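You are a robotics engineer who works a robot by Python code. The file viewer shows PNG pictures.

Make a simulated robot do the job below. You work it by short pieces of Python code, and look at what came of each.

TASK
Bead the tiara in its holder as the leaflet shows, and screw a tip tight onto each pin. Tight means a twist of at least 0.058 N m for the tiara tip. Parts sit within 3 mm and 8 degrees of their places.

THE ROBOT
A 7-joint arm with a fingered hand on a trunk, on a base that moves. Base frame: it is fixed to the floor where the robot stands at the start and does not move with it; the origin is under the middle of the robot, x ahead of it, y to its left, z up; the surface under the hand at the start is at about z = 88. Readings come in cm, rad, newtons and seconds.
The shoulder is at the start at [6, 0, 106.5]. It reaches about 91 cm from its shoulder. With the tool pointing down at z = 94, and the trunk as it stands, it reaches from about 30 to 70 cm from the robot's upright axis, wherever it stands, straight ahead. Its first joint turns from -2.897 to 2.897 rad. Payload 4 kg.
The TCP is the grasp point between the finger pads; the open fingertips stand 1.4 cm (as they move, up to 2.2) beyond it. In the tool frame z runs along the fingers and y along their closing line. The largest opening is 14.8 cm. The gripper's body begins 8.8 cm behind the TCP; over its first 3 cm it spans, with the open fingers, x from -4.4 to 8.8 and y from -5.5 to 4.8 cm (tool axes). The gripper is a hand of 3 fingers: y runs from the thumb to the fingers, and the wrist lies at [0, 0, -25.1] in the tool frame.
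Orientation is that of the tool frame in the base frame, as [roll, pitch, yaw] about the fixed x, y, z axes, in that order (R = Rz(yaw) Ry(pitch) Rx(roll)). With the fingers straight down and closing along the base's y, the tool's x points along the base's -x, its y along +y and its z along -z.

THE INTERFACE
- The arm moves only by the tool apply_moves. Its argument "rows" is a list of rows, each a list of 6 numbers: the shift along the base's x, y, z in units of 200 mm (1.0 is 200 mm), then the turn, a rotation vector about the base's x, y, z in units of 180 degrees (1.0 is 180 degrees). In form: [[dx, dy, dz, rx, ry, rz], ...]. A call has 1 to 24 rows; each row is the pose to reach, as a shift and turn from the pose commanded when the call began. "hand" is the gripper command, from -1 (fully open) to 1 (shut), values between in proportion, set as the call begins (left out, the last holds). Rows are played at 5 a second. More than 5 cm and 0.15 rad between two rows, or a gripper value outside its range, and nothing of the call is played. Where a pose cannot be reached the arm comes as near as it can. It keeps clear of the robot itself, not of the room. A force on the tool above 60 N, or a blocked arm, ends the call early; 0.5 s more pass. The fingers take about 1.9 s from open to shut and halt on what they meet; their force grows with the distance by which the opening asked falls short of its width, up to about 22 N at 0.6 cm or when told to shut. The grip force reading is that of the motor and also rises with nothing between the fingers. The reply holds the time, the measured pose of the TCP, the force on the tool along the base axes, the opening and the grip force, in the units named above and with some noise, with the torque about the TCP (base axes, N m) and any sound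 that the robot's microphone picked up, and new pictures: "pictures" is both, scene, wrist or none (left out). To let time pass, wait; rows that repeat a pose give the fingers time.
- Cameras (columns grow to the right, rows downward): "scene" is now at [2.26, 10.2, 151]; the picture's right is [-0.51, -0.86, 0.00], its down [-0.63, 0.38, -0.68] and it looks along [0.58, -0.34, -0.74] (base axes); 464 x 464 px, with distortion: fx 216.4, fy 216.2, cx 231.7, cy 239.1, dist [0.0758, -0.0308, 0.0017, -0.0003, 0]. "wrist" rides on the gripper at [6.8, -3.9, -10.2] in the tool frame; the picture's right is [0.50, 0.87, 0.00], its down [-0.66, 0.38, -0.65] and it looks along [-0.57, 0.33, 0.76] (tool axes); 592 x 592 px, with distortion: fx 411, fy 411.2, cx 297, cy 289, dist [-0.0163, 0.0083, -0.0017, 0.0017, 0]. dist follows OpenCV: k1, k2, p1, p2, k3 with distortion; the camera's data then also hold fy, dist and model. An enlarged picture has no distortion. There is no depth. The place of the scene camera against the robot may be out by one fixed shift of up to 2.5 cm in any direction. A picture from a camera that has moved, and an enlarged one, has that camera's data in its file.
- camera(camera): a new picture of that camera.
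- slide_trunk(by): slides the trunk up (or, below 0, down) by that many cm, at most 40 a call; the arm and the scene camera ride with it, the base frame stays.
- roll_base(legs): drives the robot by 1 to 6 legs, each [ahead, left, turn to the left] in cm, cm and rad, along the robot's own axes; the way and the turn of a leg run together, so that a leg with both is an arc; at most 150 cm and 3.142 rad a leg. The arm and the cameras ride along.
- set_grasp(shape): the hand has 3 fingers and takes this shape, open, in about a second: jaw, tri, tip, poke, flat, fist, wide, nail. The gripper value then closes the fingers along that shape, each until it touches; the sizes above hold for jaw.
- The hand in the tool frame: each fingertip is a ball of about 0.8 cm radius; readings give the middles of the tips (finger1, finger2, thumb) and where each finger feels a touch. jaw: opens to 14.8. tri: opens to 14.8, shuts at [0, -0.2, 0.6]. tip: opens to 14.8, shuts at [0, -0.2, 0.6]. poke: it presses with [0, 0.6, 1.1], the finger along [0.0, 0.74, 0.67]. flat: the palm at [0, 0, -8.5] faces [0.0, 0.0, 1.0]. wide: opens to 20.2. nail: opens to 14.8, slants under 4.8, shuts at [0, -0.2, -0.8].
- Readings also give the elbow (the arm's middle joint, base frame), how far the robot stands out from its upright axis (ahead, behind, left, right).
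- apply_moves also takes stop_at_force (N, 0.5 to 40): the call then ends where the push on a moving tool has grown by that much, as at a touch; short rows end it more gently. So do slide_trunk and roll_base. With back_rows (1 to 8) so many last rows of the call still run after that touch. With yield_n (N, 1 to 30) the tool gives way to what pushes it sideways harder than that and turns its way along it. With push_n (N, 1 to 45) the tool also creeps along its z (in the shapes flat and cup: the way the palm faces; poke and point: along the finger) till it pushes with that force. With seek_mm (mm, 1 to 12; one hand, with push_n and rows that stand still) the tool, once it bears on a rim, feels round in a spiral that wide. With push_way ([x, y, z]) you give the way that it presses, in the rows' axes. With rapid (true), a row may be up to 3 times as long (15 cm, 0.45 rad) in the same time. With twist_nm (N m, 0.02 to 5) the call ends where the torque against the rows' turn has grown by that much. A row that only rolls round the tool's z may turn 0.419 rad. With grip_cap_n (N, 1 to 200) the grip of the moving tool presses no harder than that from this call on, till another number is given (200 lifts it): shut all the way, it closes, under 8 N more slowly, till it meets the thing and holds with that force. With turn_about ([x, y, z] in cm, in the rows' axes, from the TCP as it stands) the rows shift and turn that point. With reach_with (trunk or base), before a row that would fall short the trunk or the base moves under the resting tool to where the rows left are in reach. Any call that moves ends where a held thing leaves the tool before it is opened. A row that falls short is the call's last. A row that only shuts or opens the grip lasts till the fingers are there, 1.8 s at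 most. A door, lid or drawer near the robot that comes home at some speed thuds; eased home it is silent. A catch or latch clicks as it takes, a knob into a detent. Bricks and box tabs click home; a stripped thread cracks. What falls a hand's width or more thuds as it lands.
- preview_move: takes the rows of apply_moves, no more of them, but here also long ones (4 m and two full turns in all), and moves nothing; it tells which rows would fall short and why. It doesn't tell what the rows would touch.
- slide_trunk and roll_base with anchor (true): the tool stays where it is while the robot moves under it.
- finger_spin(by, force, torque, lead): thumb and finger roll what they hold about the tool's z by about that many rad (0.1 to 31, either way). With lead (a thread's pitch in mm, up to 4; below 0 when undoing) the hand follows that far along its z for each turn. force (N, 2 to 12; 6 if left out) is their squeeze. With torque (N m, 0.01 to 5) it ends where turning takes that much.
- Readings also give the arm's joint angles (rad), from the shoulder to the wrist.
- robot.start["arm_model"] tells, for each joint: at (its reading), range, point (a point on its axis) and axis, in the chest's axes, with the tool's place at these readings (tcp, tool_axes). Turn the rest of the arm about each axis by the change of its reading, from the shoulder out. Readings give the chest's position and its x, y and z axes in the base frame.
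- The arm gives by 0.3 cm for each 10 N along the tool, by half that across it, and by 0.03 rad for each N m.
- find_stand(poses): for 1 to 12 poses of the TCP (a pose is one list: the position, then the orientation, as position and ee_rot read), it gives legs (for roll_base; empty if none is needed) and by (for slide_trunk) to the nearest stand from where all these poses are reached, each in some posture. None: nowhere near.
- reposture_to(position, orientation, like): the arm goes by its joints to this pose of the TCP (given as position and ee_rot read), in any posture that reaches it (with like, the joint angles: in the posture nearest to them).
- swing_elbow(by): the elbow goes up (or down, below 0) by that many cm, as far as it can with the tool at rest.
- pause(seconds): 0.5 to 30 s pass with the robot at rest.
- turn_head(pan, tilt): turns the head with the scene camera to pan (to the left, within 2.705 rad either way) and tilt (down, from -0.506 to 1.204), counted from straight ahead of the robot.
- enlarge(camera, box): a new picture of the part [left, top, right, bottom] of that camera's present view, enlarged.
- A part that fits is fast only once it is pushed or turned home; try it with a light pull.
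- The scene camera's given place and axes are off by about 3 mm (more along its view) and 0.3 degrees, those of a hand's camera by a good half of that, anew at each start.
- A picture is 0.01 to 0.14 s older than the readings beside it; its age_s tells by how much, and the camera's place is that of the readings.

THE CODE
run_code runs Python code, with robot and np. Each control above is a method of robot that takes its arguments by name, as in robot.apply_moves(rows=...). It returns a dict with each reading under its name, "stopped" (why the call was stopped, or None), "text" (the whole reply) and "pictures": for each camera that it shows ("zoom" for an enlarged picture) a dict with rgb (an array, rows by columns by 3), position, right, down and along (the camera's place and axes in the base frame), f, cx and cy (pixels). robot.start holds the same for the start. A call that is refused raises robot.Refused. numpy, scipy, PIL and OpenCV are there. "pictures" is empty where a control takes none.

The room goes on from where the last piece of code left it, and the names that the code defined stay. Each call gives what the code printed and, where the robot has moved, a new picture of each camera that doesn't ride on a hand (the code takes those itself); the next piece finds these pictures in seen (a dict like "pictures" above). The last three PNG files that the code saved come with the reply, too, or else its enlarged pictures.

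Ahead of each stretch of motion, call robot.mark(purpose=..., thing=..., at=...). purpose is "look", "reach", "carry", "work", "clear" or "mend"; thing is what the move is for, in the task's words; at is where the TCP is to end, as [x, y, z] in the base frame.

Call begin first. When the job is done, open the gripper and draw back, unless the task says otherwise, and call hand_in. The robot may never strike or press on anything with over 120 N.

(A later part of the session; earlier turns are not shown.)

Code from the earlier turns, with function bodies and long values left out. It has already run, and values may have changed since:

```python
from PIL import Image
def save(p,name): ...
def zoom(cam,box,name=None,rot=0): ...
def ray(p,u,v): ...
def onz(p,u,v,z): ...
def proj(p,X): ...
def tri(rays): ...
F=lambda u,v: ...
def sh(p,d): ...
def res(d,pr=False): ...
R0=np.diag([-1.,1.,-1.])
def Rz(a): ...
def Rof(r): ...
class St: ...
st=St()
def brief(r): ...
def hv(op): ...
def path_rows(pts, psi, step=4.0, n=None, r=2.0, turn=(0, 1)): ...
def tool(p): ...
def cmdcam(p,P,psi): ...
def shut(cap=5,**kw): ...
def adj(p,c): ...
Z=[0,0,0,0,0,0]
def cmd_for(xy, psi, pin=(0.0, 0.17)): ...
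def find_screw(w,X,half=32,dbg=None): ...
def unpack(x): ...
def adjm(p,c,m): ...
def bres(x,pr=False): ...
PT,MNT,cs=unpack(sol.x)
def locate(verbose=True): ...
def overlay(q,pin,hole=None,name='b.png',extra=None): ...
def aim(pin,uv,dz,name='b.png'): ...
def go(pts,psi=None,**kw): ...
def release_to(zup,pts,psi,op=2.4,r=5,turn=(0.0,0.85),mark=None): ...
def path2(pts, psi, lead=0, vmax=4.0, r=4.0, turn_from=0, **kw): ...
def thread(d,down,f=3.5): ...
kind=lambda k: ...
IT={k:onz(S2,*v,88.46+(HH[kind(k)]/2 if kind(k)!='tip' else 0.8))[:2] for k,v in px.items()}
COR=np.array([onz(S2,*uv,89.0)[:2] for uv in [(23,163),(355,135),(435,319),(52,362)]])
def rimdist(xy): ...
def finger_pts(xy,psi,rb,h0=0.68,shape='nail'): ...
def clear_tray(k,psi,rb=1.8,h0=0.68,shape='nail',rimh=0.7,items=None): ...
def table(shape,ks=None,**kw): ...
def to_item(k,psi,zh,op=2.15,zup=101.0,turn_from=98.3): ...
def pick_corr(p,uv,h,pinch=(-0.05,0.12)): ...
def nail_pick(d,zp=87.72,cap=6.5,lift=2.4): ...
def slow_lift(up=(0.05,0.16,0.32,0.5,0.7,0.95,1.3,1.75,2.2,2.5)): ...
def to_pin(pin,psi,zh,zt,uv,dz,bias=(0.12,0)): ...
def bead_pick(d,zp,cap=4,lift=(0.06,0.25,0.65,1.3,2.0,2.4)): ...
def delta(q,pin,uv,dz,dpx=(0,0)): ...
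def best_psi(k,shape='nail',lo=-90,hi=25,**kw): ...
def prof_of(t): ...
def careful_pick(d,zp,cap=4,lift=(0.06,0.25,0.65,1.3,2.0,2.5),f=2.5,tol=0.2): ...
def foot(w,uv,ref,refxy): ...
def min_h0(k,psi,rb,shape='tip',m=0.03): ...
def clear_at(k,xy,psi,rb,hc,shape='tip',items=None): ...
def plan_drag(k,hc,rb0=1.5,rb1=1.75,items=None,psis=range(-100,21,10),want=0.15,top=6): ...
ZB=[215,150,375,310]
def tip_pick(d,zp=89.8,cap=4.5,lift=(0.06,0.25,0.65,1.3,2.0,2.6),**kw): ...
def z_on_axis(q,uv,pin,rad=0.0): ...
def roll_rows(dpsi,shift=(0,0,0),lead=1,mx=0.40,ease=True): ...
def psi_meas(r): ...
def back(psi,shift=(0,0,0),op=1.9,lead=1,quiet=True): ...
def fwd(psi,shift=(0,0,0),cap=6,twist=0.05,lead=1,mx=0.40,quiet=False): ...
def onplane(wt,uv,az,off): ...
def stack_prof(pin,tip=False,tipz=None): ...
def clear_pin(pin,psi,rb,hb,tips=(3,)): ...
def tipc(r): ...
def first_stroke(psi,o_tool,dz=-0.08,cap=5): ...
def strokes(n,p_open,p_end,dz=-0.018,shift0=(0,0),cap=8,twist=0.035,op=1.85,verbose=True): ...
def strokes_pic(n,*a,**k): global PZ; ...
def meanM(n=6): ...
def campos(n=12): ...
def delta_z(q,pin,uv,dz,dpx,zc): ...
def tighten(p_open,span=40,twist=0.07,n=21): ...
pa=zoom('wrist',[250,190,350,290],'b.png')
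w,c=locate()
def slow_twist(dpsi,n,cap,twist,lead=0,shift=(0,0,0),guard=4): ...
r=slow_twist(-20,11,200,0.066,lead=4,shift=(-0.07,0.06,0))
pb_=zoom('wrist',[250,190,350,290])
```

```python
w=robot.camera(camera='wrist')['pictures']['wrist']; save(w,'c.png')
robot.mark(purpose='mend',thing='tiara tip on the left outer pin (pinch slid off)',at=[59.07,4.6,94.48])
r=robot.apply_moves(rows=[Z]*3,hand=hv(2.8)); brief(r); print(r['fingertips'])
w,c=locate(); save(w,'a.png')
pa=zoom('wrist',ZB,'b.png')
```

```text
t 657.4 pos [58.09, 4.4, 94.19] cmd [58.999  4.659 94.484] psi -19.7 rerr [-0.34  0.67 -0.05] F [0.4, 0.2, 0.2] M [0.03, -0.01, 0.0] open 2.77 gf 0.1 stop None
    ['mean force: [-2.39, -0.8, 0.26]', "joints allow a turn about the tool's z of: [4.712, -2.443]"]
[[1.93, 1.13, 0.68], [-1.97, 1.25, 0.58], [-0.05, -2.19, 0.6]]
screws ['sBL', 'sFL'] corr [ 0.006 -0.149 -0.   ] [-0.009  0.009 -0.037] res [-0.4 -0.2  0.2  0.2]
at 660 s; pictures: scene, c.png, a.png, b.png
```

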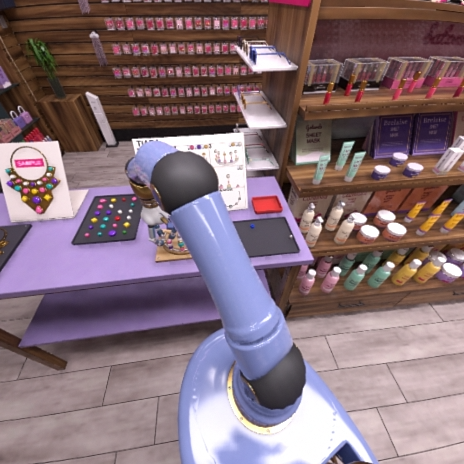

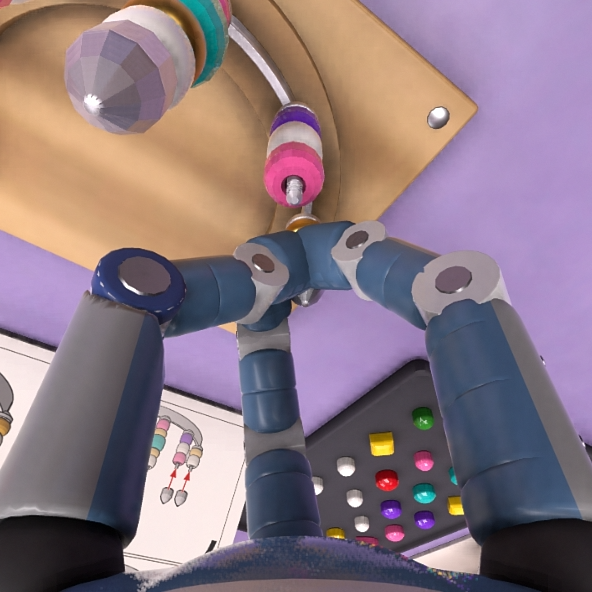

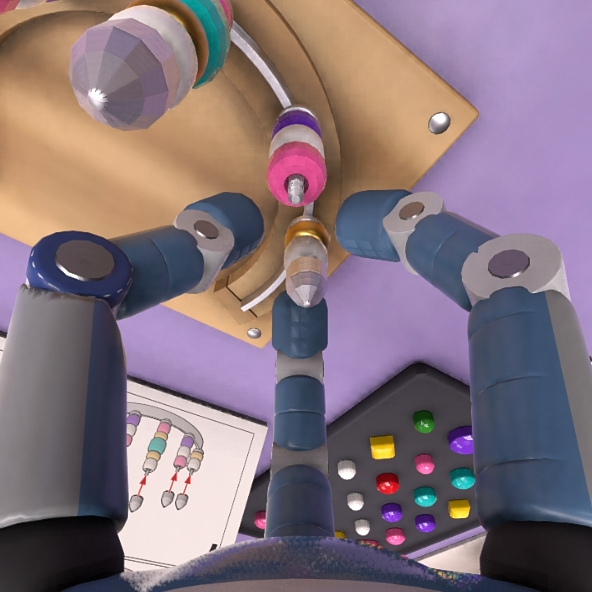

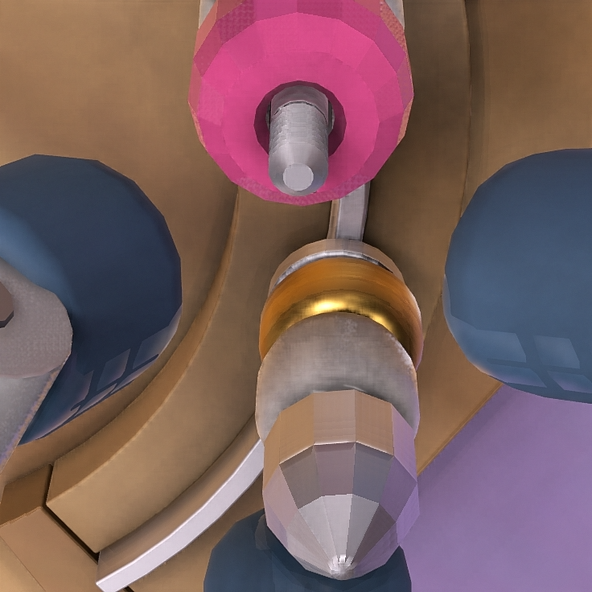

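```python
def tip_in_tool(pic,uv,ztool):  # apex pixel -> tool xy, given the apex's tool z
    return onz(tool(pic),uv[0],uv[1],ztool)
print('centred ref',tip_in_tool(pb_,(294,525),-0.5), 'now',tip_in_tool(pa,(341,566),-0.78))
X=tip_in_tool(pa,(341,566),-0.78)-tip_in_tool(pb_,(294,525),-0.5); dd=Rz(st.psi)@R0@np.r_[X[:2],0]; print('shift',dd)
robot.mark(purpose='mend',thing='tiara tip on the left outer pin (recentre)',at=[59.05,4.65,94.22])
s=np.array([dd[0],dd[1],0.0]); dpsi=0-st.psi; rows=[]
for e in (0.3,0.7,1.0,1.0):
    rows.append([*(s*e/20),0.2*e/180,-0.5*e/180,dpsi*min(1,e*0.9 if e<1 else 1)/180])
rows=[[*(s*e/20),0.2*e/180,-0.5*e/180,dpsi*e/180] for e in (0.15,0.45,0.8,1.0)]
r=robot.apply_moves(rows=[[float(x) for x in q] for q in rows],hand=hv(2.2))
st.psi=0; st.P=np.array([59.07,4.6,94.23]); brief(r)
pa=zoom('wrist',[250,190,350,290],'b.png')
```

```text
centred ref [-0.039  0.144 -0.5  ] now [-0.572  0.722 -0.78 ]
shift [0.697 0.365 0.   ]
t 661.8 pos [59.81, 5.14, 94.43] cmd [59.07  4.6  94.23] psi 0 rerr [ 0.26 -0.4  -0.09] F [0.2, -0.2, -0.3] M [0.02, 0.06, 0.01] open 2.28 gf 0.0 stop None
    ["joints allow a turn about the tool's z of: [5.061, -2.094]"]
at 662 s; pictures: scene, b.png
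```

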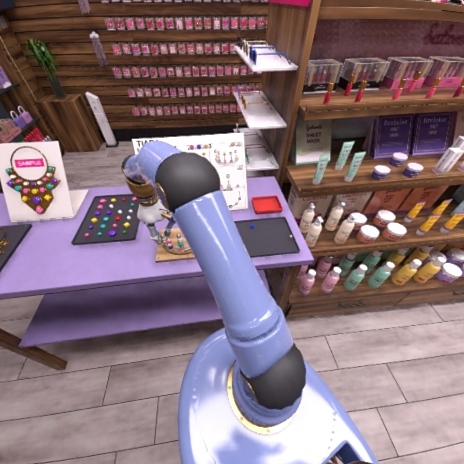

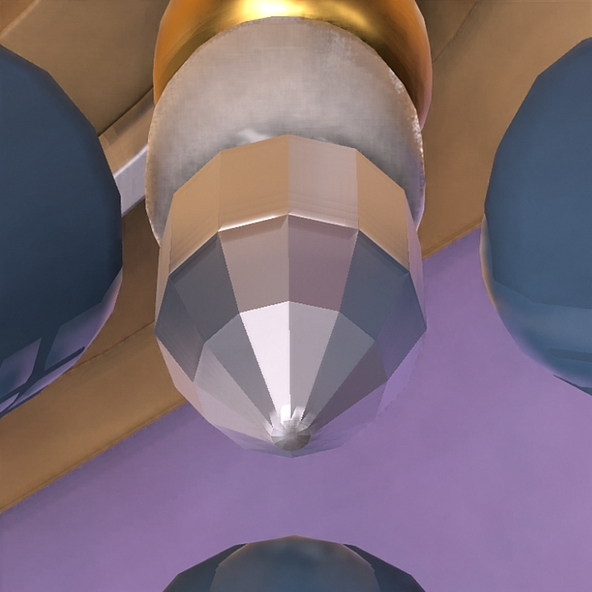

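```python
X=tip_in_tool(pa,(290,435),-0.53)-tip_in_tool(pb_,(294,525),-0.5); dd=Rz(st.psi)@R0@np.r_[X[:2],0]; print('shift',dd)
s=np.array([dd[0]-0.04,dd[1]-0.02,-0.23])
rows=[[*(s*e/20),-0.17*e/180,0.3*e/180,8*e/180] for e in (0.15,0.45,0.8,1.0)]
r=robot.apply_moves(rows=[[float(x) for x in q] for q in rows],hand=hv(1.9))
st.psi=8; st.P=np.array([59.07,4.6,94.23]); brief(r)
pa=zoom('wrist',[250,190,350,290],'b.png')
```

```text
shift [-0.512 -0.322  0.   ]
t 663.0 pos [59.04, 4.7, 94.12] cmd [59.07  4.6  94.23] psi 8 rerr [ 0.25 -0.31 -0.06] F [0.6, 1.0, 0.6] M [0.02, 0.01, 0.0] open 1.96 gf 0.2 stop None
    ['touch: [[0.73, 0.34, 0.46], [-0.54, 0.36, 0.38], -]', "joints allow a turn about the tool's z of: [5.236, -1.92]"]
at 663 s; pictures: scene, b.png
```

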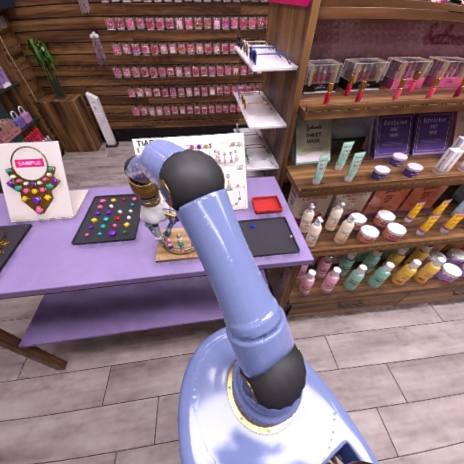

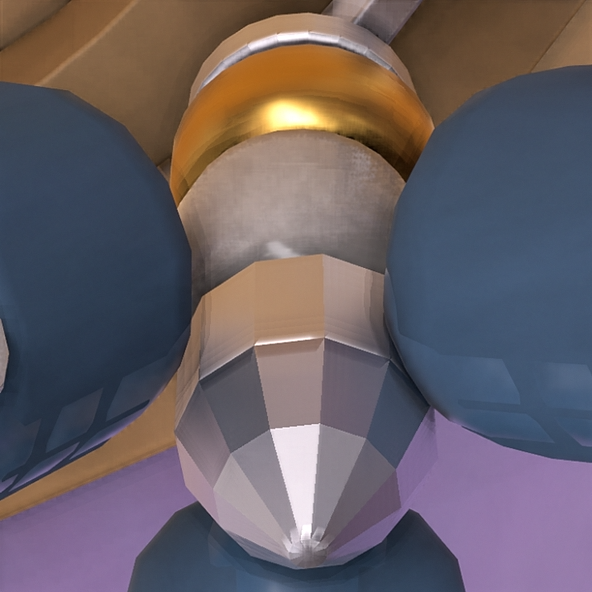

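```python
robot.mark(purpose='work',thing='tiara tip on the left outer pin (tighten)',at=[59.05,4.65,94.23])
r=slow_twist(-22,13,17,0.064,lead=7)
pb2=zoom('wrist',[250,190,350,290])
Image.fromarray(np.hstack([pa['rgb'],pb2['rgb']])).save('a.png')
```

```text
t 668.3 pos [59.09, 4.51, 94.12] cmd [59.07  4.6  94.23] psi -5.9 rerr [-0.28 -0.14 -0.  ] F [-2.5, -4.9, 0.9] M [-0.03, 0.02, 0.03] open 1.34 gf 16.9 stop stopped in row 16: the force on the tool changed by as much as was asked; the commanded pose now lies on the row's line, as far along as the tool got
    ['touch: [[0.73, 0.47, 0.45], [-0.61, 0.09, 0.2], [0.08, -0.3, 0.45]]', "joints allow a turn about the tool's z of: [4.887, -2.269]", "stopped in row 16: the force on the tool changed by as much as was asked; the commanded pose now lies on the row's line, as far along as the tool got"]
[[1.28, 0.66, 0.45], [-1.11, -0.06, 0.24], [0.02, -0.81, 0.4]]
at 668 s; pictures: scene, a.png
```

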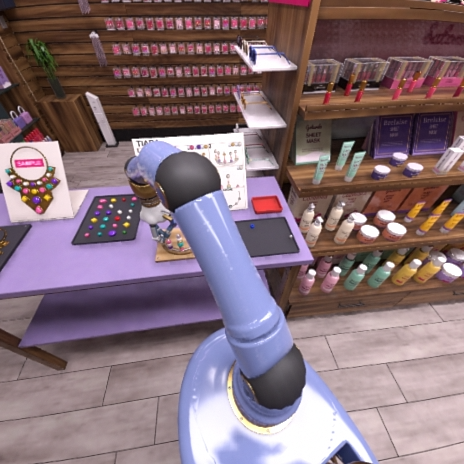

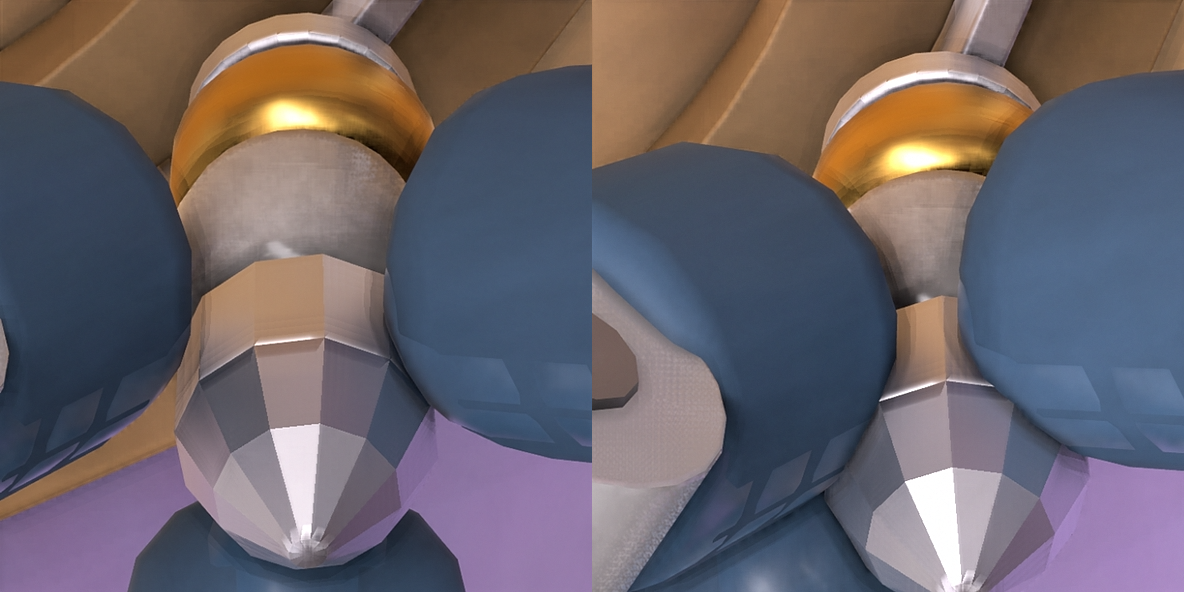

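```python
robot.mark(purpose='mend',thing='tiara tip on the left outer pin (regrip)',at=[59.07,4.6,94.25])
r=back(16,op=2.1,quiet=False)
pa=zoom('wrist',[250,200,350,300],'b.png'); print(r['fingertips'])
```

```text
t 670.5 pos [59.14, 4.6, 94.04] cmd [59.07  4.6  94.23] psi 16 rerr [ 0.01 -0.17 -0.1 ] F [-0.3, -0.1, -0.2] M [0.0, 0.0, 0.02] open 1.92 gf 0.0 stop None
    ['touch: [[0.84, 0.46, 0.48], [-0.58, 0.17, 0.25], [0.15, -0.46, 0.41]]', "joints allow a turn about the tool's z of: [5.411, -1.745]"]
[[1.49, 0.68, 0.52], [-1.4, 0.2, 0.29], [-0.01, -1.33, 0.35]]
at 670 s; pictures: scene, b.png
```

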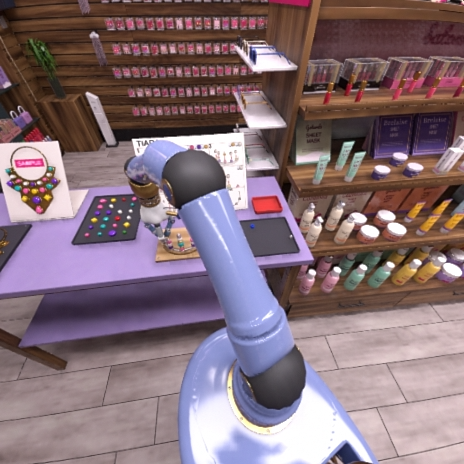

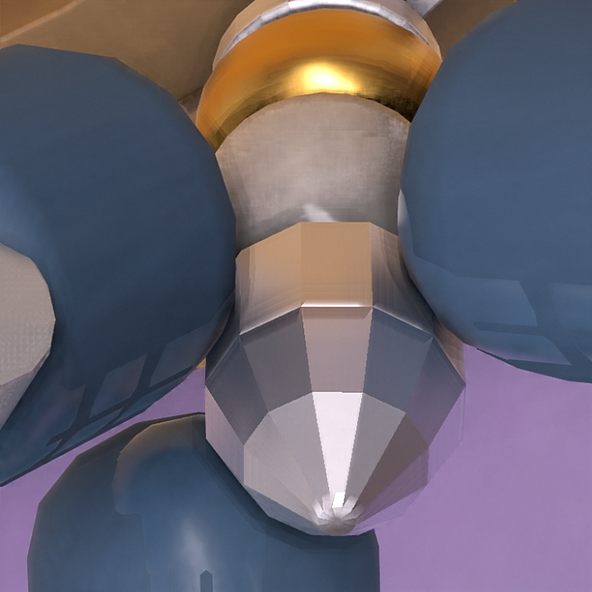

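```python
pa=zoom('wrist',[250,200,350,300],'b.png')
save(robot.camera(camera='wrist')['pictures']['wrist'],'a.png')
```

```text
at 670 s; pictures: b.png, a.png
```

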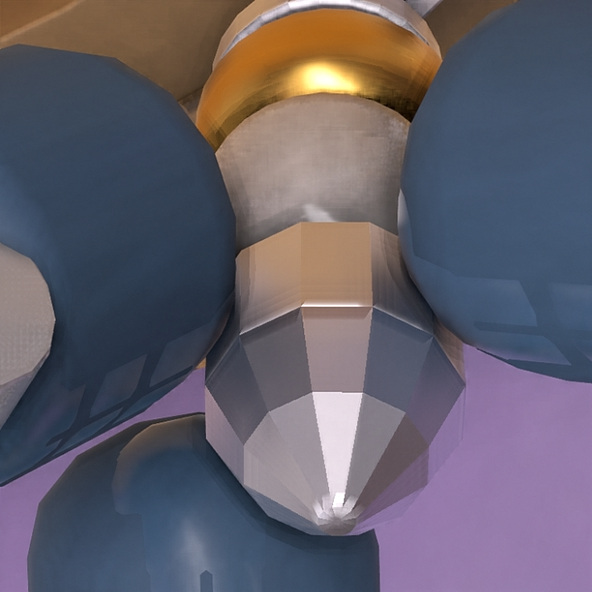

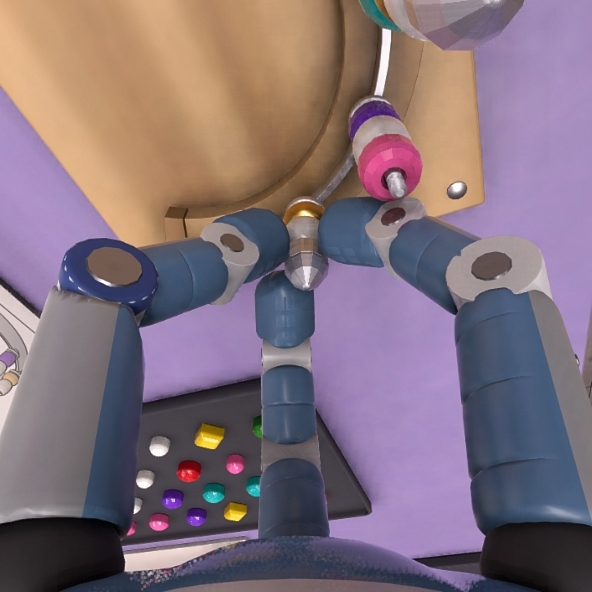

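```python
s=np.array([-0.11,0.11,0.08])
rows=[Z]+[[*(s*e/20),0,0,-4*e/180] for e in (0.5,1.0)]
r=robot.apply_moves(rows=[[float(x) for x in q] for q in rows],hand=hv(2.7))
st.psi=12; st.P=st.P+s; brief(r); print(r['fingertips'])
pa=zoom('wrist',[250,200,350,300],'b.png')
```

```text
t 671.6 pos [59.12, 4.84, 94.09] cmd [58.96  4.71 94.31] psi 12 rerr [-0.07 -0.13  0.01] F [0.1, 0.1, -0.4] M [0.02, -0.04, 0.0] open 2.71 gf 0.2 stop None
    ["joints allow a turn about the tool's z of: [5.236, -1.92]"]
[[1.81, 1.02, 0.62], [-1.8, 0.92, 0.57], [-0.05, -2.1, 0.5]]
at 672 s; pictures: scene, b.png
```

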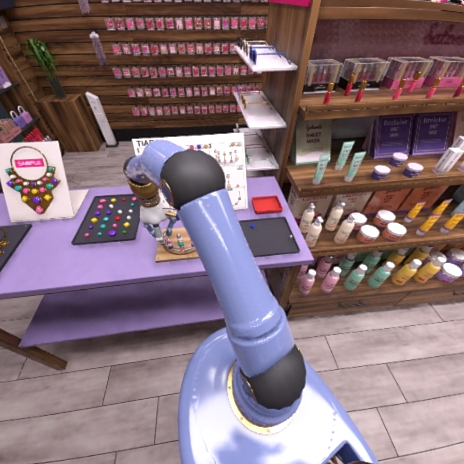

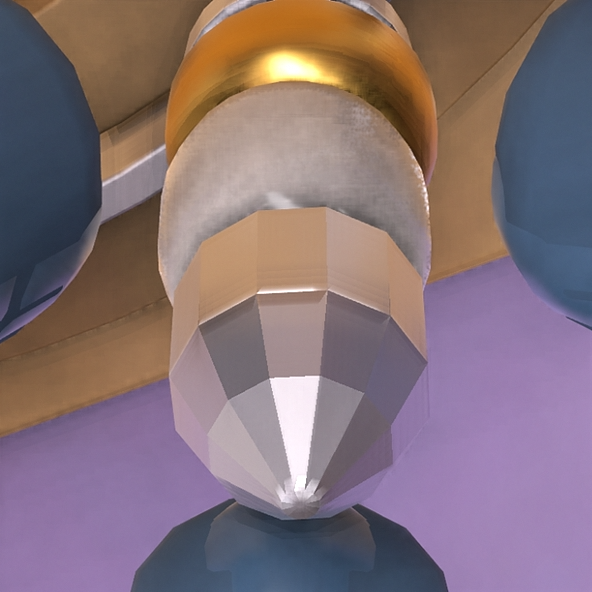

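```python
robot.mark(purpose='work',thing='tiara tip on the left outer pin (tighten)',at=[59.0,4.7,94.3])
r=slow_twist(-54,18,14,0.063,lead=6)
pb2=zoom('wrist',[250,200,350,300])
Image.fromarray(np.hstack([pa['rgb'],pb2['rgb']])).save('a.png')
```

```text
t 676.8 pos [59.02, 4.91, 94.18] cmd [58.96  4.71 94.31] psi -14.4 rerr [ 0.09 -0.02 -0.  ] F [-1.1, 0.5, 0.1] M [0.01, 0.01, 0.07] open 1.19 gf 13.7 stop stopped in row 16: the torque grew by the amount asked; the commanded pose is now the measured one
    ['touch: [[0.5, 0.34, 0.45], [-0.55, 0.29, 0.49], [0.0, -0.83, 0.52]]', "joints allow a turn about the tool's z of: [4.887, -2.269]", 'stopped in row 16: the torque grew by the amount asked; the commanded pose is now the measured one']
[[0.93, 0.6, 0.55], [-1.07, 0.54, 0.53], [0.02, -1.33, 0.5]]
at 677 s; pictures: scene, a.png
```

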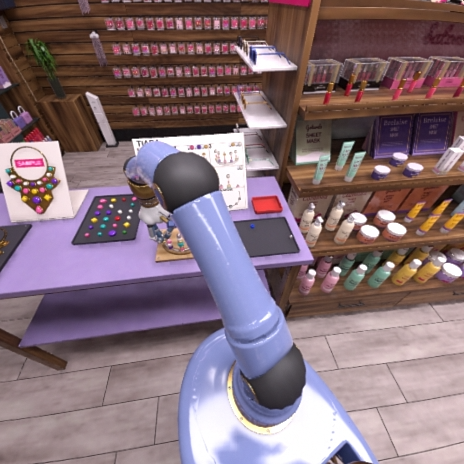

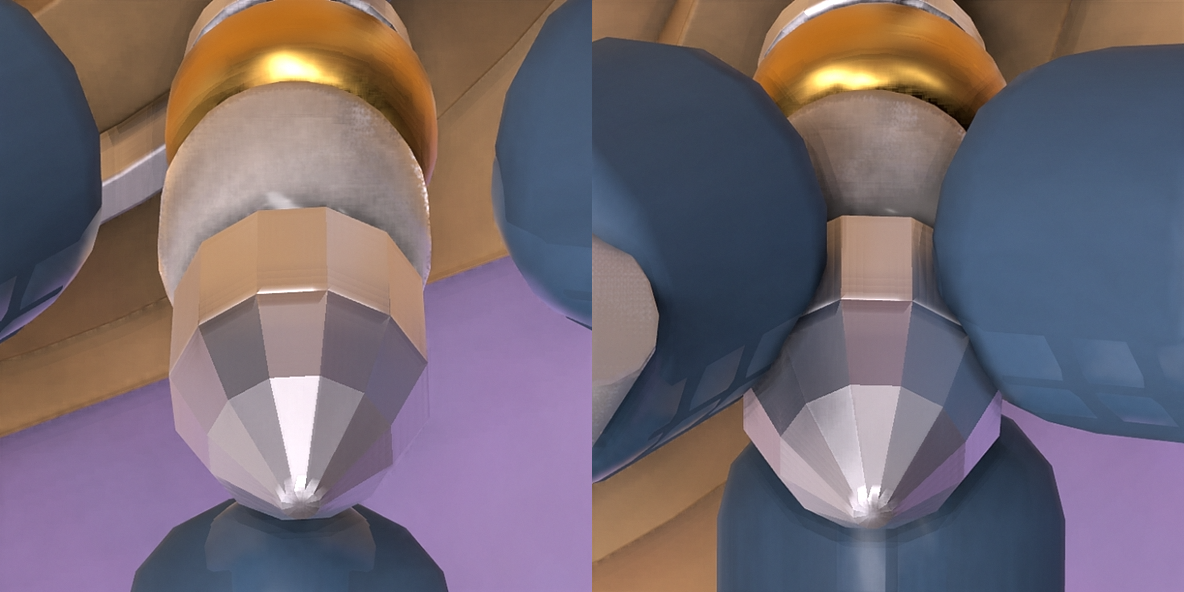

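```python
print(rimdist(IT['tipA']),rimdist(IT['tipD']),COR)
st.P=np.array([59.03,4.72,94.25])
w,p=to_item('tipA',-24,92.6,op=2.5,zup=99.8,turn_from=97.5)
zoom('scene',[155,212,215,272],'c.png')
```

```text
[ 3.741 24.401 15.088  1.293] [11.552  1.062  6.882 24.651] [[ 58.986 -19.549]
 [ 48.687 -43.078]
 [ 31.799 -35.732]
 [ 41.717 -11.986]]
t 680.8 pos [55.01, -19.15, 92.49] cmd [ 55.041 -19.233  92.6  ] psi -24 rerr [0.3  0.18 0.13] F [0.0, -0.2, -0.5] M [-0.03, 0.02, 0.02] open 2.56 gf 0.0 stop None
    ["joints allow a turn about the tool's z of: [5.236, -2.094]"]
at 681 s; pictures: scene, a.png, b.png, c.png
```

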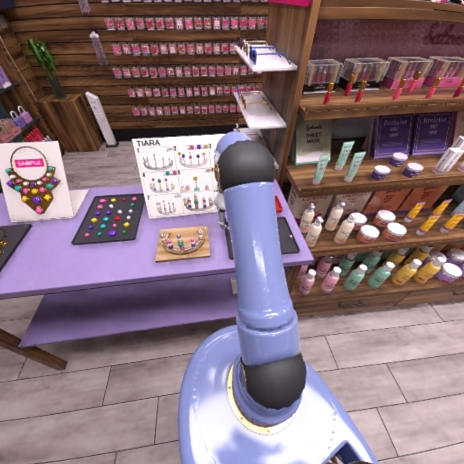

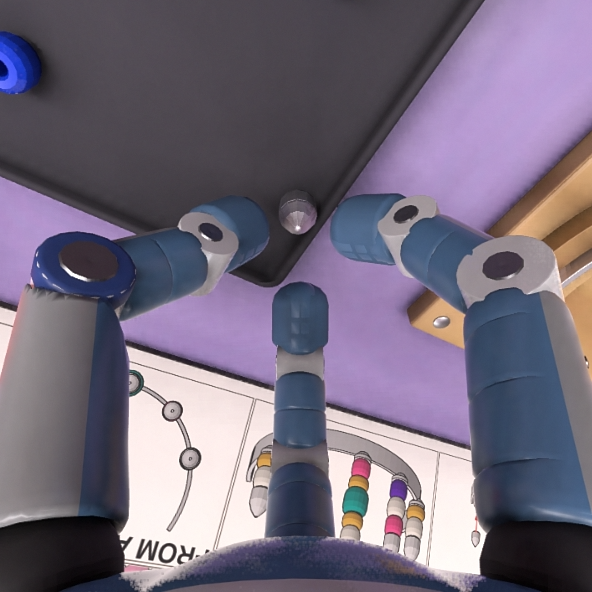

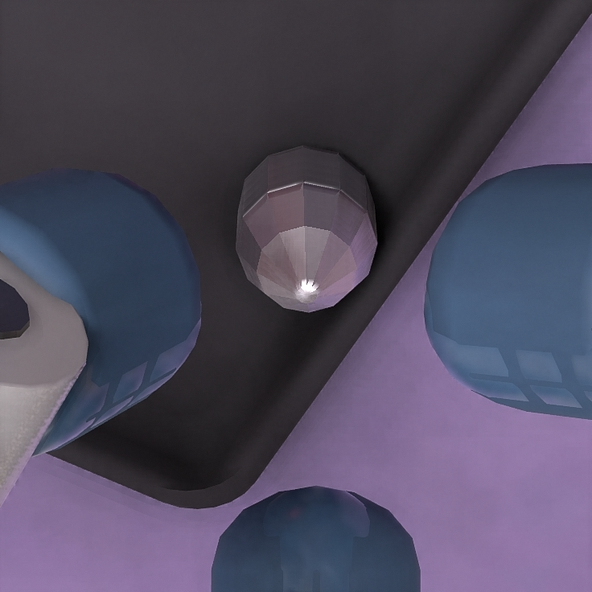

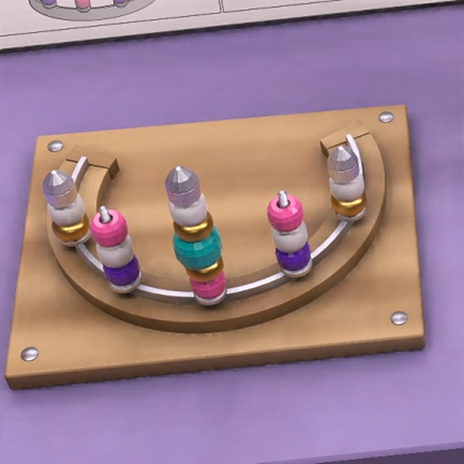

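```python
d=pick_corr(p,(308,291),1.8,pinch=(-0.04,0.1))
a=st.P+[d[0],d[1],-0.6]
r=go([a,[a[0],a[1],90.5]],n=7,r=0.2,op=1.35,grip_cap_n=1.5,stop_at_force=2); print(r['fingertips'],st.P)
p=zoom('wrist',ZB,'b.png')
```

```text
bead in tool [-0.022  0.089  2.255] shift [-0.021 -0.003  0.   ] base [ 55.087 -19.21   90.26 ]
t 682.8 pos [54.85, -19.17, 90.73] cmd [ 54.85 -19.17  90.73] psi -24 rerr [0.26 0.07 0.13] F [-0.8, 0.2, 1.9] M [0.05, 0.03, 0.0] open 1.25 gf 0.0 stop stopped in row 7: the force on the tool changed by as much as was asked; the commanded pose now lies on the row's line, as far along as the tool got
    ['touch: [[1.11, 0.8, 1.46], [-1.06, 0.78, 1.56], -]', "joints allow a turn about the tool's z of: [5.236, -2.094]", "stopped in row 7: the force on the tool changed by as much as was asked; the commanded pose now lies on the row's line, as far along as the tool got"]
[[1.23, 0.69, 0.6], [-1.24, 0.7, 0.65], [-0.04, -1.49, 0.63]] [ 55.021 -19.235  90.73 ]
at 683 s; pictures: scene, b.png
```

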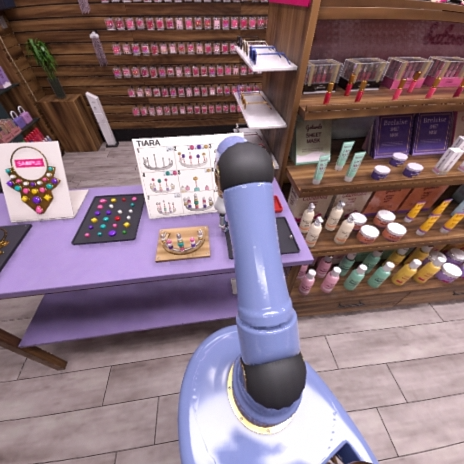

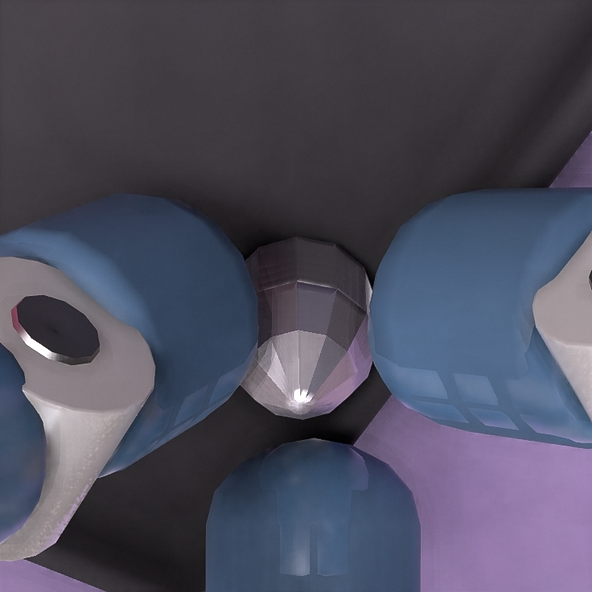

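```python
def slide_in(ang,prof=((0.12,0.0),(0.28,-0.04),(0.46,-0.15),(0.63,-0.32),(0.82,-0.52),(1.1,-0.58),(1.45,-0.58),(1.8,-0.58),(2.0,-0.58))):
    e=np.array([np.cos(np.radians(ang)),np.sin(np.radians(ang))])
    rows=[[*(e*s/20),z/20,0,0,0] for s,z in prof]
    rr=robot.apply_moves(rows=[[float(x) for x in q] for q in rows]); st.P=st.P+np.array(rows[-1][:3])*20; st.last=rr
    if rr['stopped']: st.P=np.array(rr['position'],float)
    brief(rr); print(rr['fingertips']); return rr
robot.mark(purpose='reach',thing='tiara tip (slide it off the tray rim)',at=[54.2,-21.06,90.15])
r=slide_in(246)
p=zoom('wrist',ZB,'b.png')
```

```text
t 685.1 pos [54.14, -20.84, 90.06] cmd [ 54.207 -21.063  90.15 ] psi -24 rerr [0.26 0.07 0.13] F [-0.3, 0.5, 0.0] M [0.0, 0.0, 0.0] open 1.24 gf 0.0 stop None
    ['touch: [[0.74, 0.56, 0.68], [-0.75, 0.63, 0.67], -]', "joints allow a turn about the tool's z of: [5.236, -2.094]"]
[[1.43, 0.7, 0.55], [-1.36, 0.87, 0.56], [-0.04, -1.49, 0.63]]
at 685 s; pictures: scene, b.png
```

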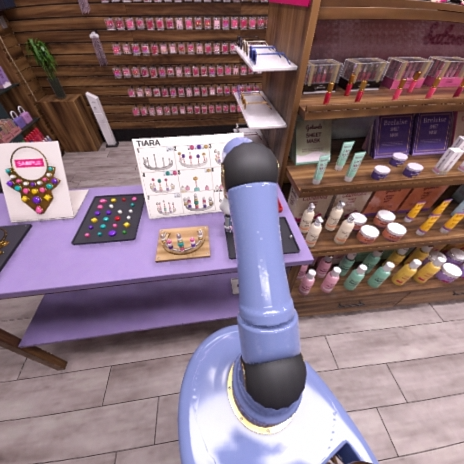

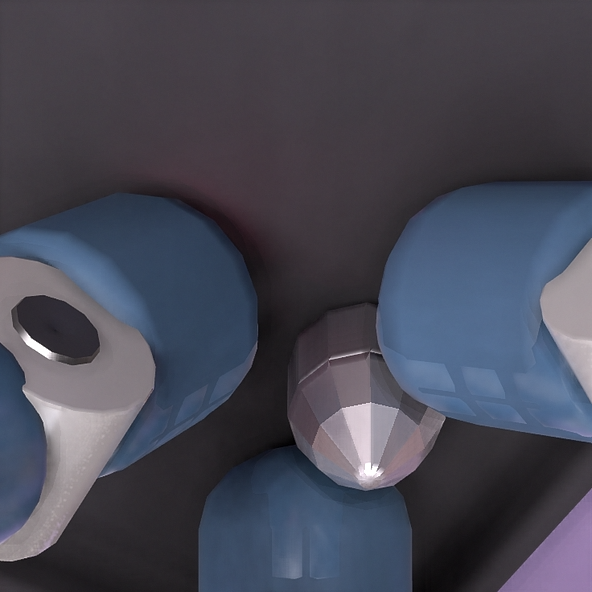

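```python
d=pick_corr(p,(369,476),1.8,pinch=(-0.04,0.08))
robot.mark(purpose='reach',thing='tiara tip',at=[float(st.P[0]+d[0]),float(st.P[1]+d[1]),89.85])
tgt=np.array([st.P[0]+d[0],st.P[1]+d[1],89.87]); s=tgt-st.P
rows=[[*(s*e/20),0,0,0] for e in (0.0,0.25,0.6,0.9,1.0)]
r=robot.apply_moves(rows=[[float(x) for x in q] for q in rows],hand=hv(2.15)); st.P=tgt; brief(r); print(r['fingertips'])
p=zoom('wrist',ZB,'c.png')
r=robot.apply_moves(rows=[Z]*4,hand=1.0,grip_cap_n=4.5); brief(r); print(r['fingertips'])
zoom('wrist',ZB,'a.png')
if r['grasp_force']>2.7 and r['opening']>0.8:
    r=slow_lift((0.06,0.25,0.65,1.3,2.0,2.6))
p=zoom('wrist',ZB,'b.png')
```

```text
bead in tool [-0.057  0.707 -0.135] shift [0.271 0.566 0.   ] base [ 54.58  -20.428  90.26 ]
t 686.8 pos [54.45, -20.33, 89.86] cmd [ 54.478 -20.496  89.87 ] psi -24 rerr [0.15 0.12 0.13] F [-0.6, -1.4, 2.7] M [-0.06, 0.0, 0.0] open 2.09 gf 0.1 stop None
    ['touch: [-, [-1.61, 0.62, 1.48], [0.02, -2.0, 1.51]]', "joints allow a turn about the tool's z of: [5.236, -2.094]"]
[[1.57, 1.03, 0.66], [-1.63, 0.96, 0.57], [0.02, -1.89, 0.57]]
t 687.9 pos [54.48, -20.29, 89.83] cmd [ 54.478 -20.496  89.87 ] psi -24 rerr [0.15 0.12 0.13] F [0.3, -0.5, 2.5] M [0.01, 0.01, 0.0] open 1.08 gf 5.2 stop None
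    ['mean force: [-0.07, -0.2, 3.14]', 'touch: [[0.72, 0.37, 0.7], [-0.73, 0.41, 0.75], [-0.06, -0.79, 0.81]]', "joints allow a turn about the tool's z of: [5.236, -2.094]"]
[[1.17, 0.71, 0.6], [-1.18, 0.62, 0.58], [-0.01, -1.29, 0.63]]
t 689.6 pos [54.43, -20.36, 92.37] cmd [ 54.478 -20.496  92.47 ] psi -24 rerr [0.26 0.07 0.13] F [-1.2, -0.4, -0.1] M [0.02, 0.02, 0.0] open 1.08 gf 4.7 stop None
    ['touch: [[0.72, 0.44, 0.59], [-0.61, 0.33, 0.61], [0.04, -0.69, 0.66]]', "joints allow a turn about the tool's z of: [5.236, -2.094]"]
[[1.17, 0.71, 0.6], [-1.16, 0.6, 0.62], [-0.01, -1.29, 0.63]]
at 690 s; pictures: scene, c.png, a.png, b.png
```

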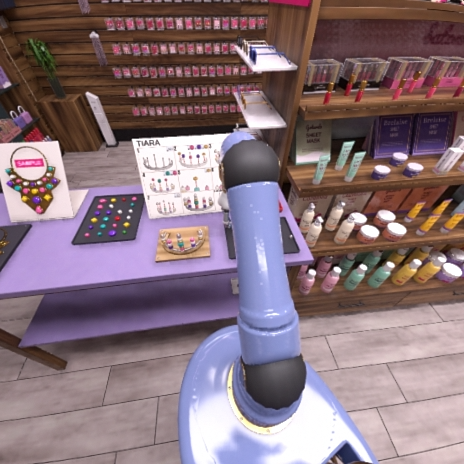

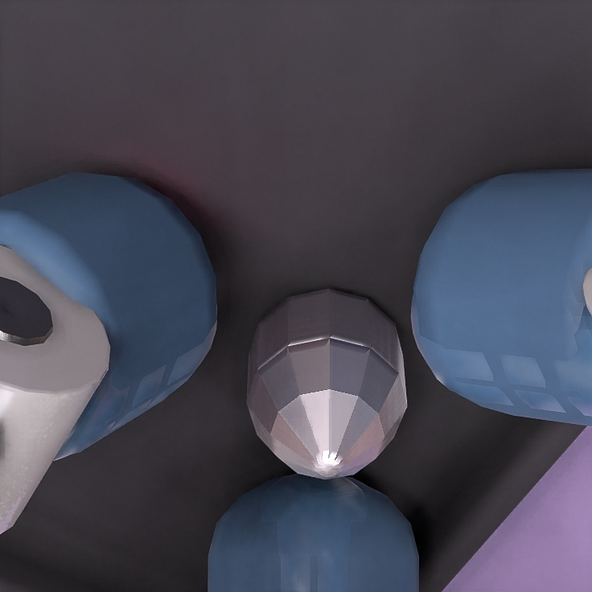

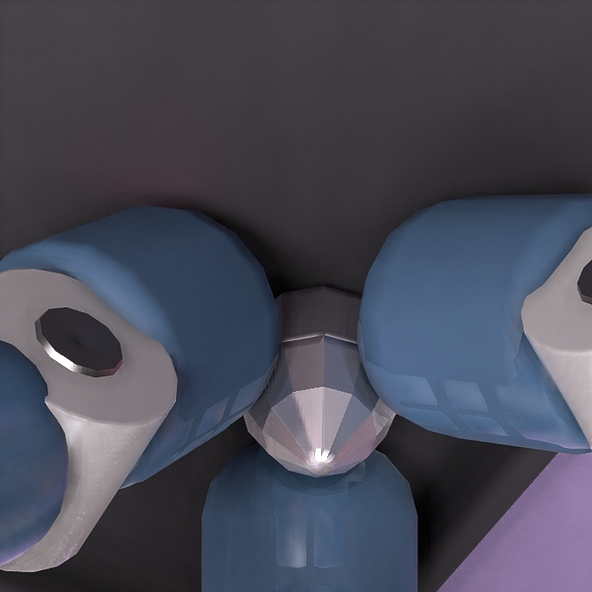

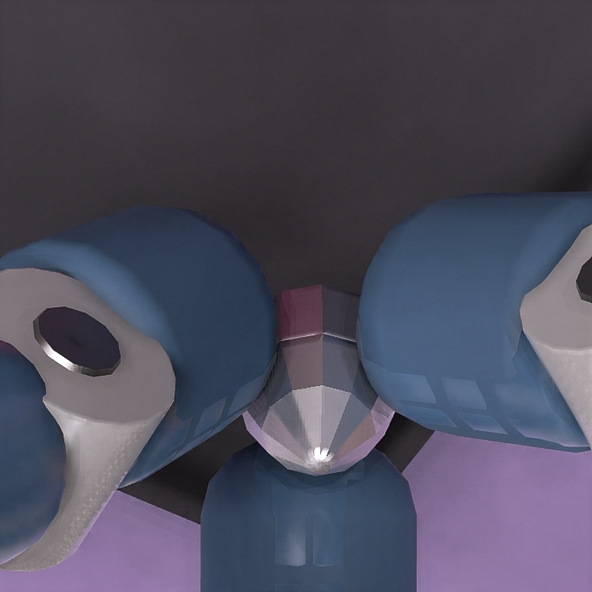

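```python
del IT['tipA']
uv=(320,458)
robot.mark(purpose='carry',thing='tiara tip to the right inner pin',at=[52.08,-3.52,96.6])
d,q=to_pin(4,22,PT['t4'][2]+2.13,100.0,uv,9.96,bias=(0.03,-0.05))
im=Image.open('b.png').crop((240,200,400,480)).resize((640,1120),Image.BICUBIC); im.save('c.png')
```

```text
t 692.2 pos [52.16, -3.57, 97.52] cmd [52.097 -3.712 97.706] psi 22 rerr [-0.01  0.12  0.09] F [-0.3, 0.8, 0.3] M [0.0, 0.0, -0.01] open 1.08 gf 4.7 stop None
    ['touch: [[0.7, 0.4, 0.6], [-0.61, 0.28, 0.59], [0.07, -0.73, 0.62]]', "joints allow a turn about the tool's z of: [5.934, -1.745]"]
screws ['sBR', 'sBL', 'sFR', 'sFL'] corr [ 0.22  -0.175 -0.009] [-0.011 -0.04  -0.015] res [ 0.2 -0.  -0.3  0.4 -0.2 -0.1 -0.1 -0.2]
cam [ 47.49  -10.015 107.761] hole [52.277 -3.629 97.801] to pin top [-0.202  0.113 -2.225]
at 692 s; pictures: scene, a.png, b.png, c.png
```

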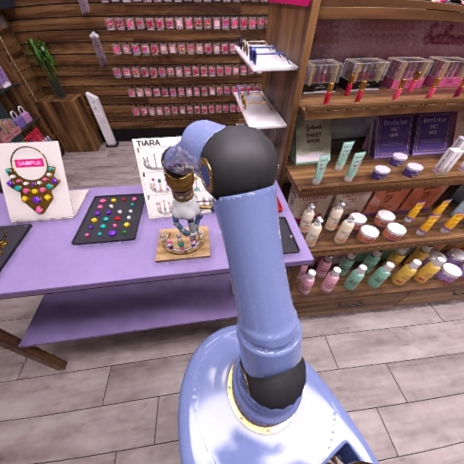

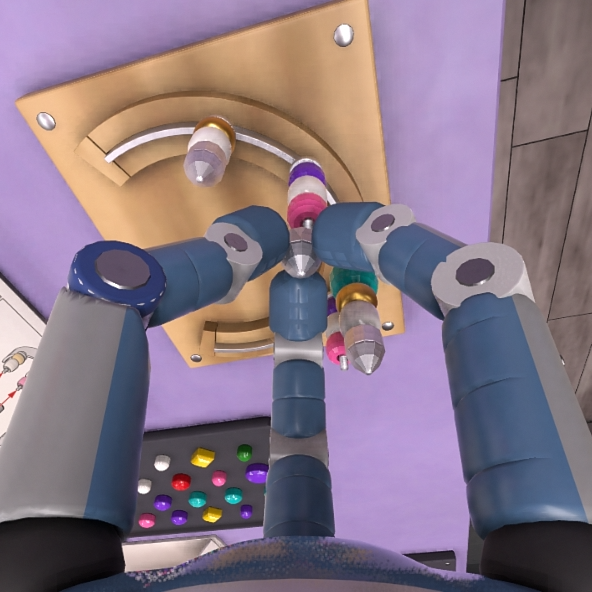

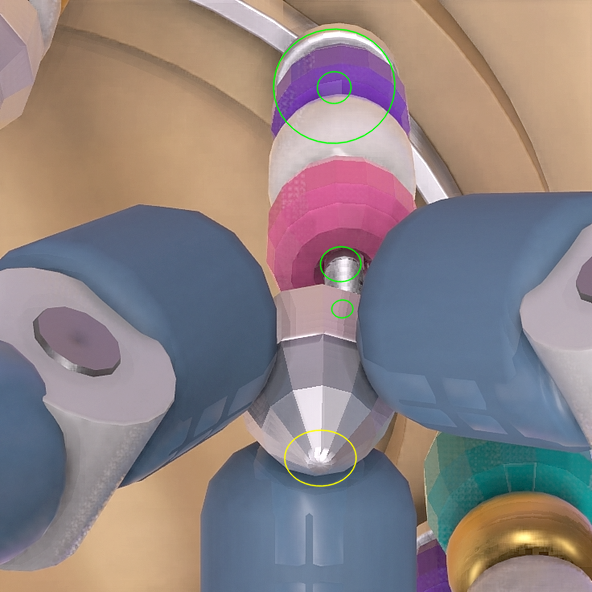

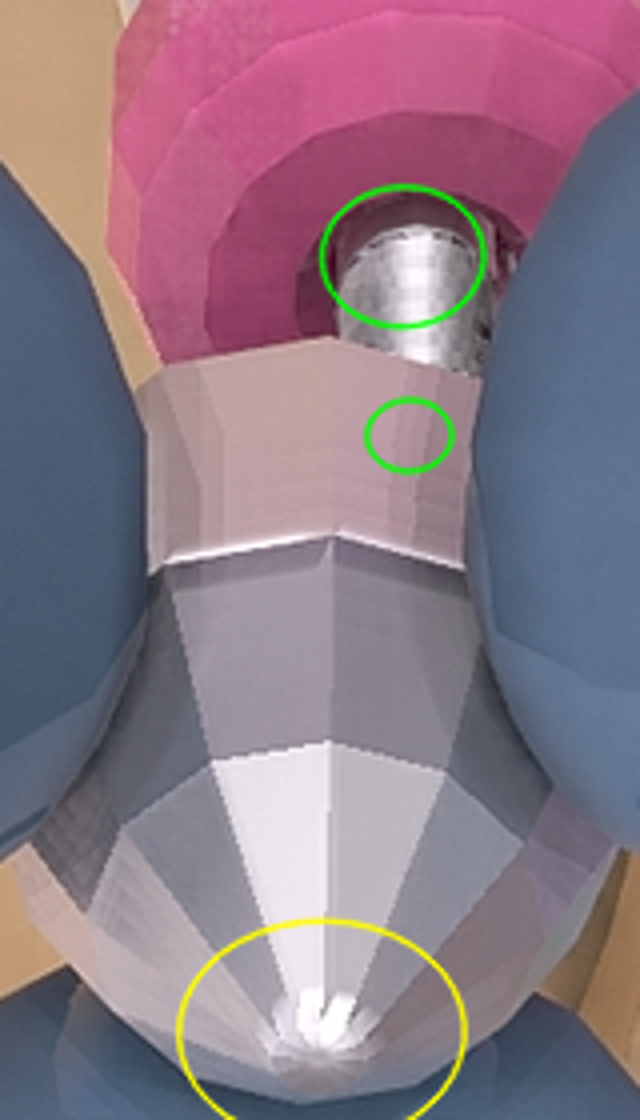

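```python
d=delta(q,4,(321,459),9.96,(3,1))
z0=st.P[2]
r=go([st.P+[d[0],d[1],-0.25],st.P+[d[0],d[1],-1.45]],n=8,r=0.1,stop_at_force=2)
print('sank',z0-r['position'][2], st.P, tipc(r))
pz=zoom('wrist',[250,190,350,290],'b.png')
```

```text
delta [-0.216  0.126 -2.225]
t 694.1 pos [51.93, -3.37, 96.67] cmd [51.93 -3.37 96.67] psi 22 rerr [-0.02  0.11  0.04] F [-0.1, 0.8, 1.3] M [-0.01, -0.01, -0.01] open 1.09 gf 4.3 stop stopped in row 7: the force on the tool changed by as much as was asked; the commanded pose now lies on the row's line, as far along as the tool got
    ['touch: [[0.7, 0.31, 0.58], [-0.58, 0.36, 0.61], [0.0, -0.7, 0.6]]', "joints allow a turn about the tool's z of: [5.934, -1.745]", "stopped in row 7: the force on the tool changed by as much as was asked; the commanded pose now lies on the row's line, as far along as the tool got"]
sank 1.0360011109874847 [51.881 -3.586 96.67 ] [0.047 0.015]
at 694 s; pictures: scene, b.png
```

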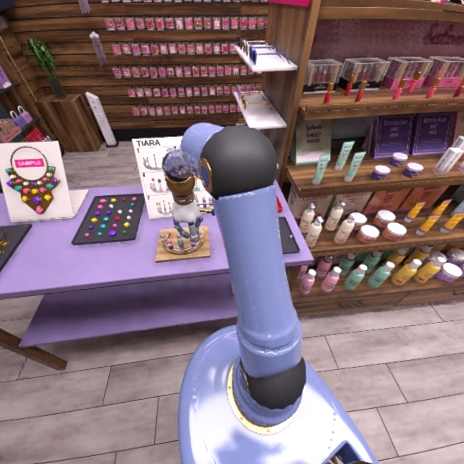

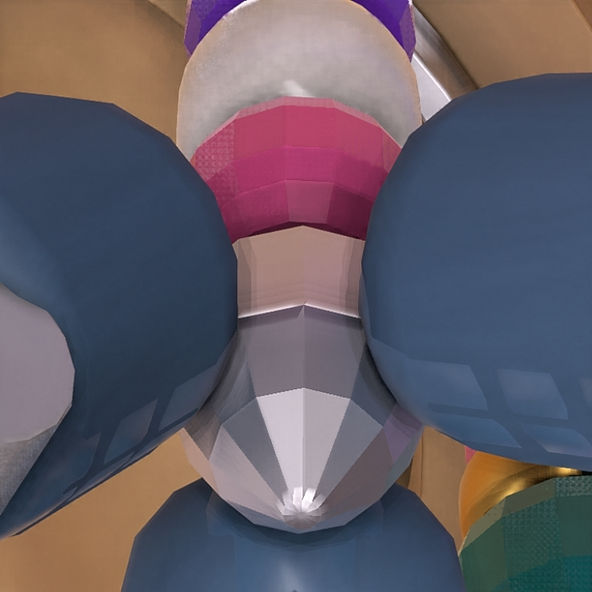

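```python
robot.mark(purpose='work',thing='tiara tip on the right inner pin',at=[52.0,-3.55,96.1])
r=first_stroke(-37,(0.03,0.02),dz=-0.08)
print(tipc(r))
pz1=zoom('wrist',[250,190,350,290],'b.png')
save(robot.camera(camera='wrist')['pictures']['wrist'],'a.png')
zoom('scene',[155,200,215,260],'c.png')
```

```text
t 696.4 pos [51.88, -3.56, 96.5] cmd [51.857 -3.612 96.59 ] psi -37 rerr [0.25 0.17 0.01] F [1.3, 1.5, 1.8] M [0.04, -0.05, -0.03] open 1.06 gf 5.1 stop None
    ['touch: [[0.73, 0.31, 0.56], [-0.67, 0.3, 0.59], [-0.04, -0.62, 0.6]]', "joints allow a turn about the tool's z of: [4.887, -2.793]"]
[0.031 0.105]
at 696 s; pictures: scene, b.png, a.png, c.png
```

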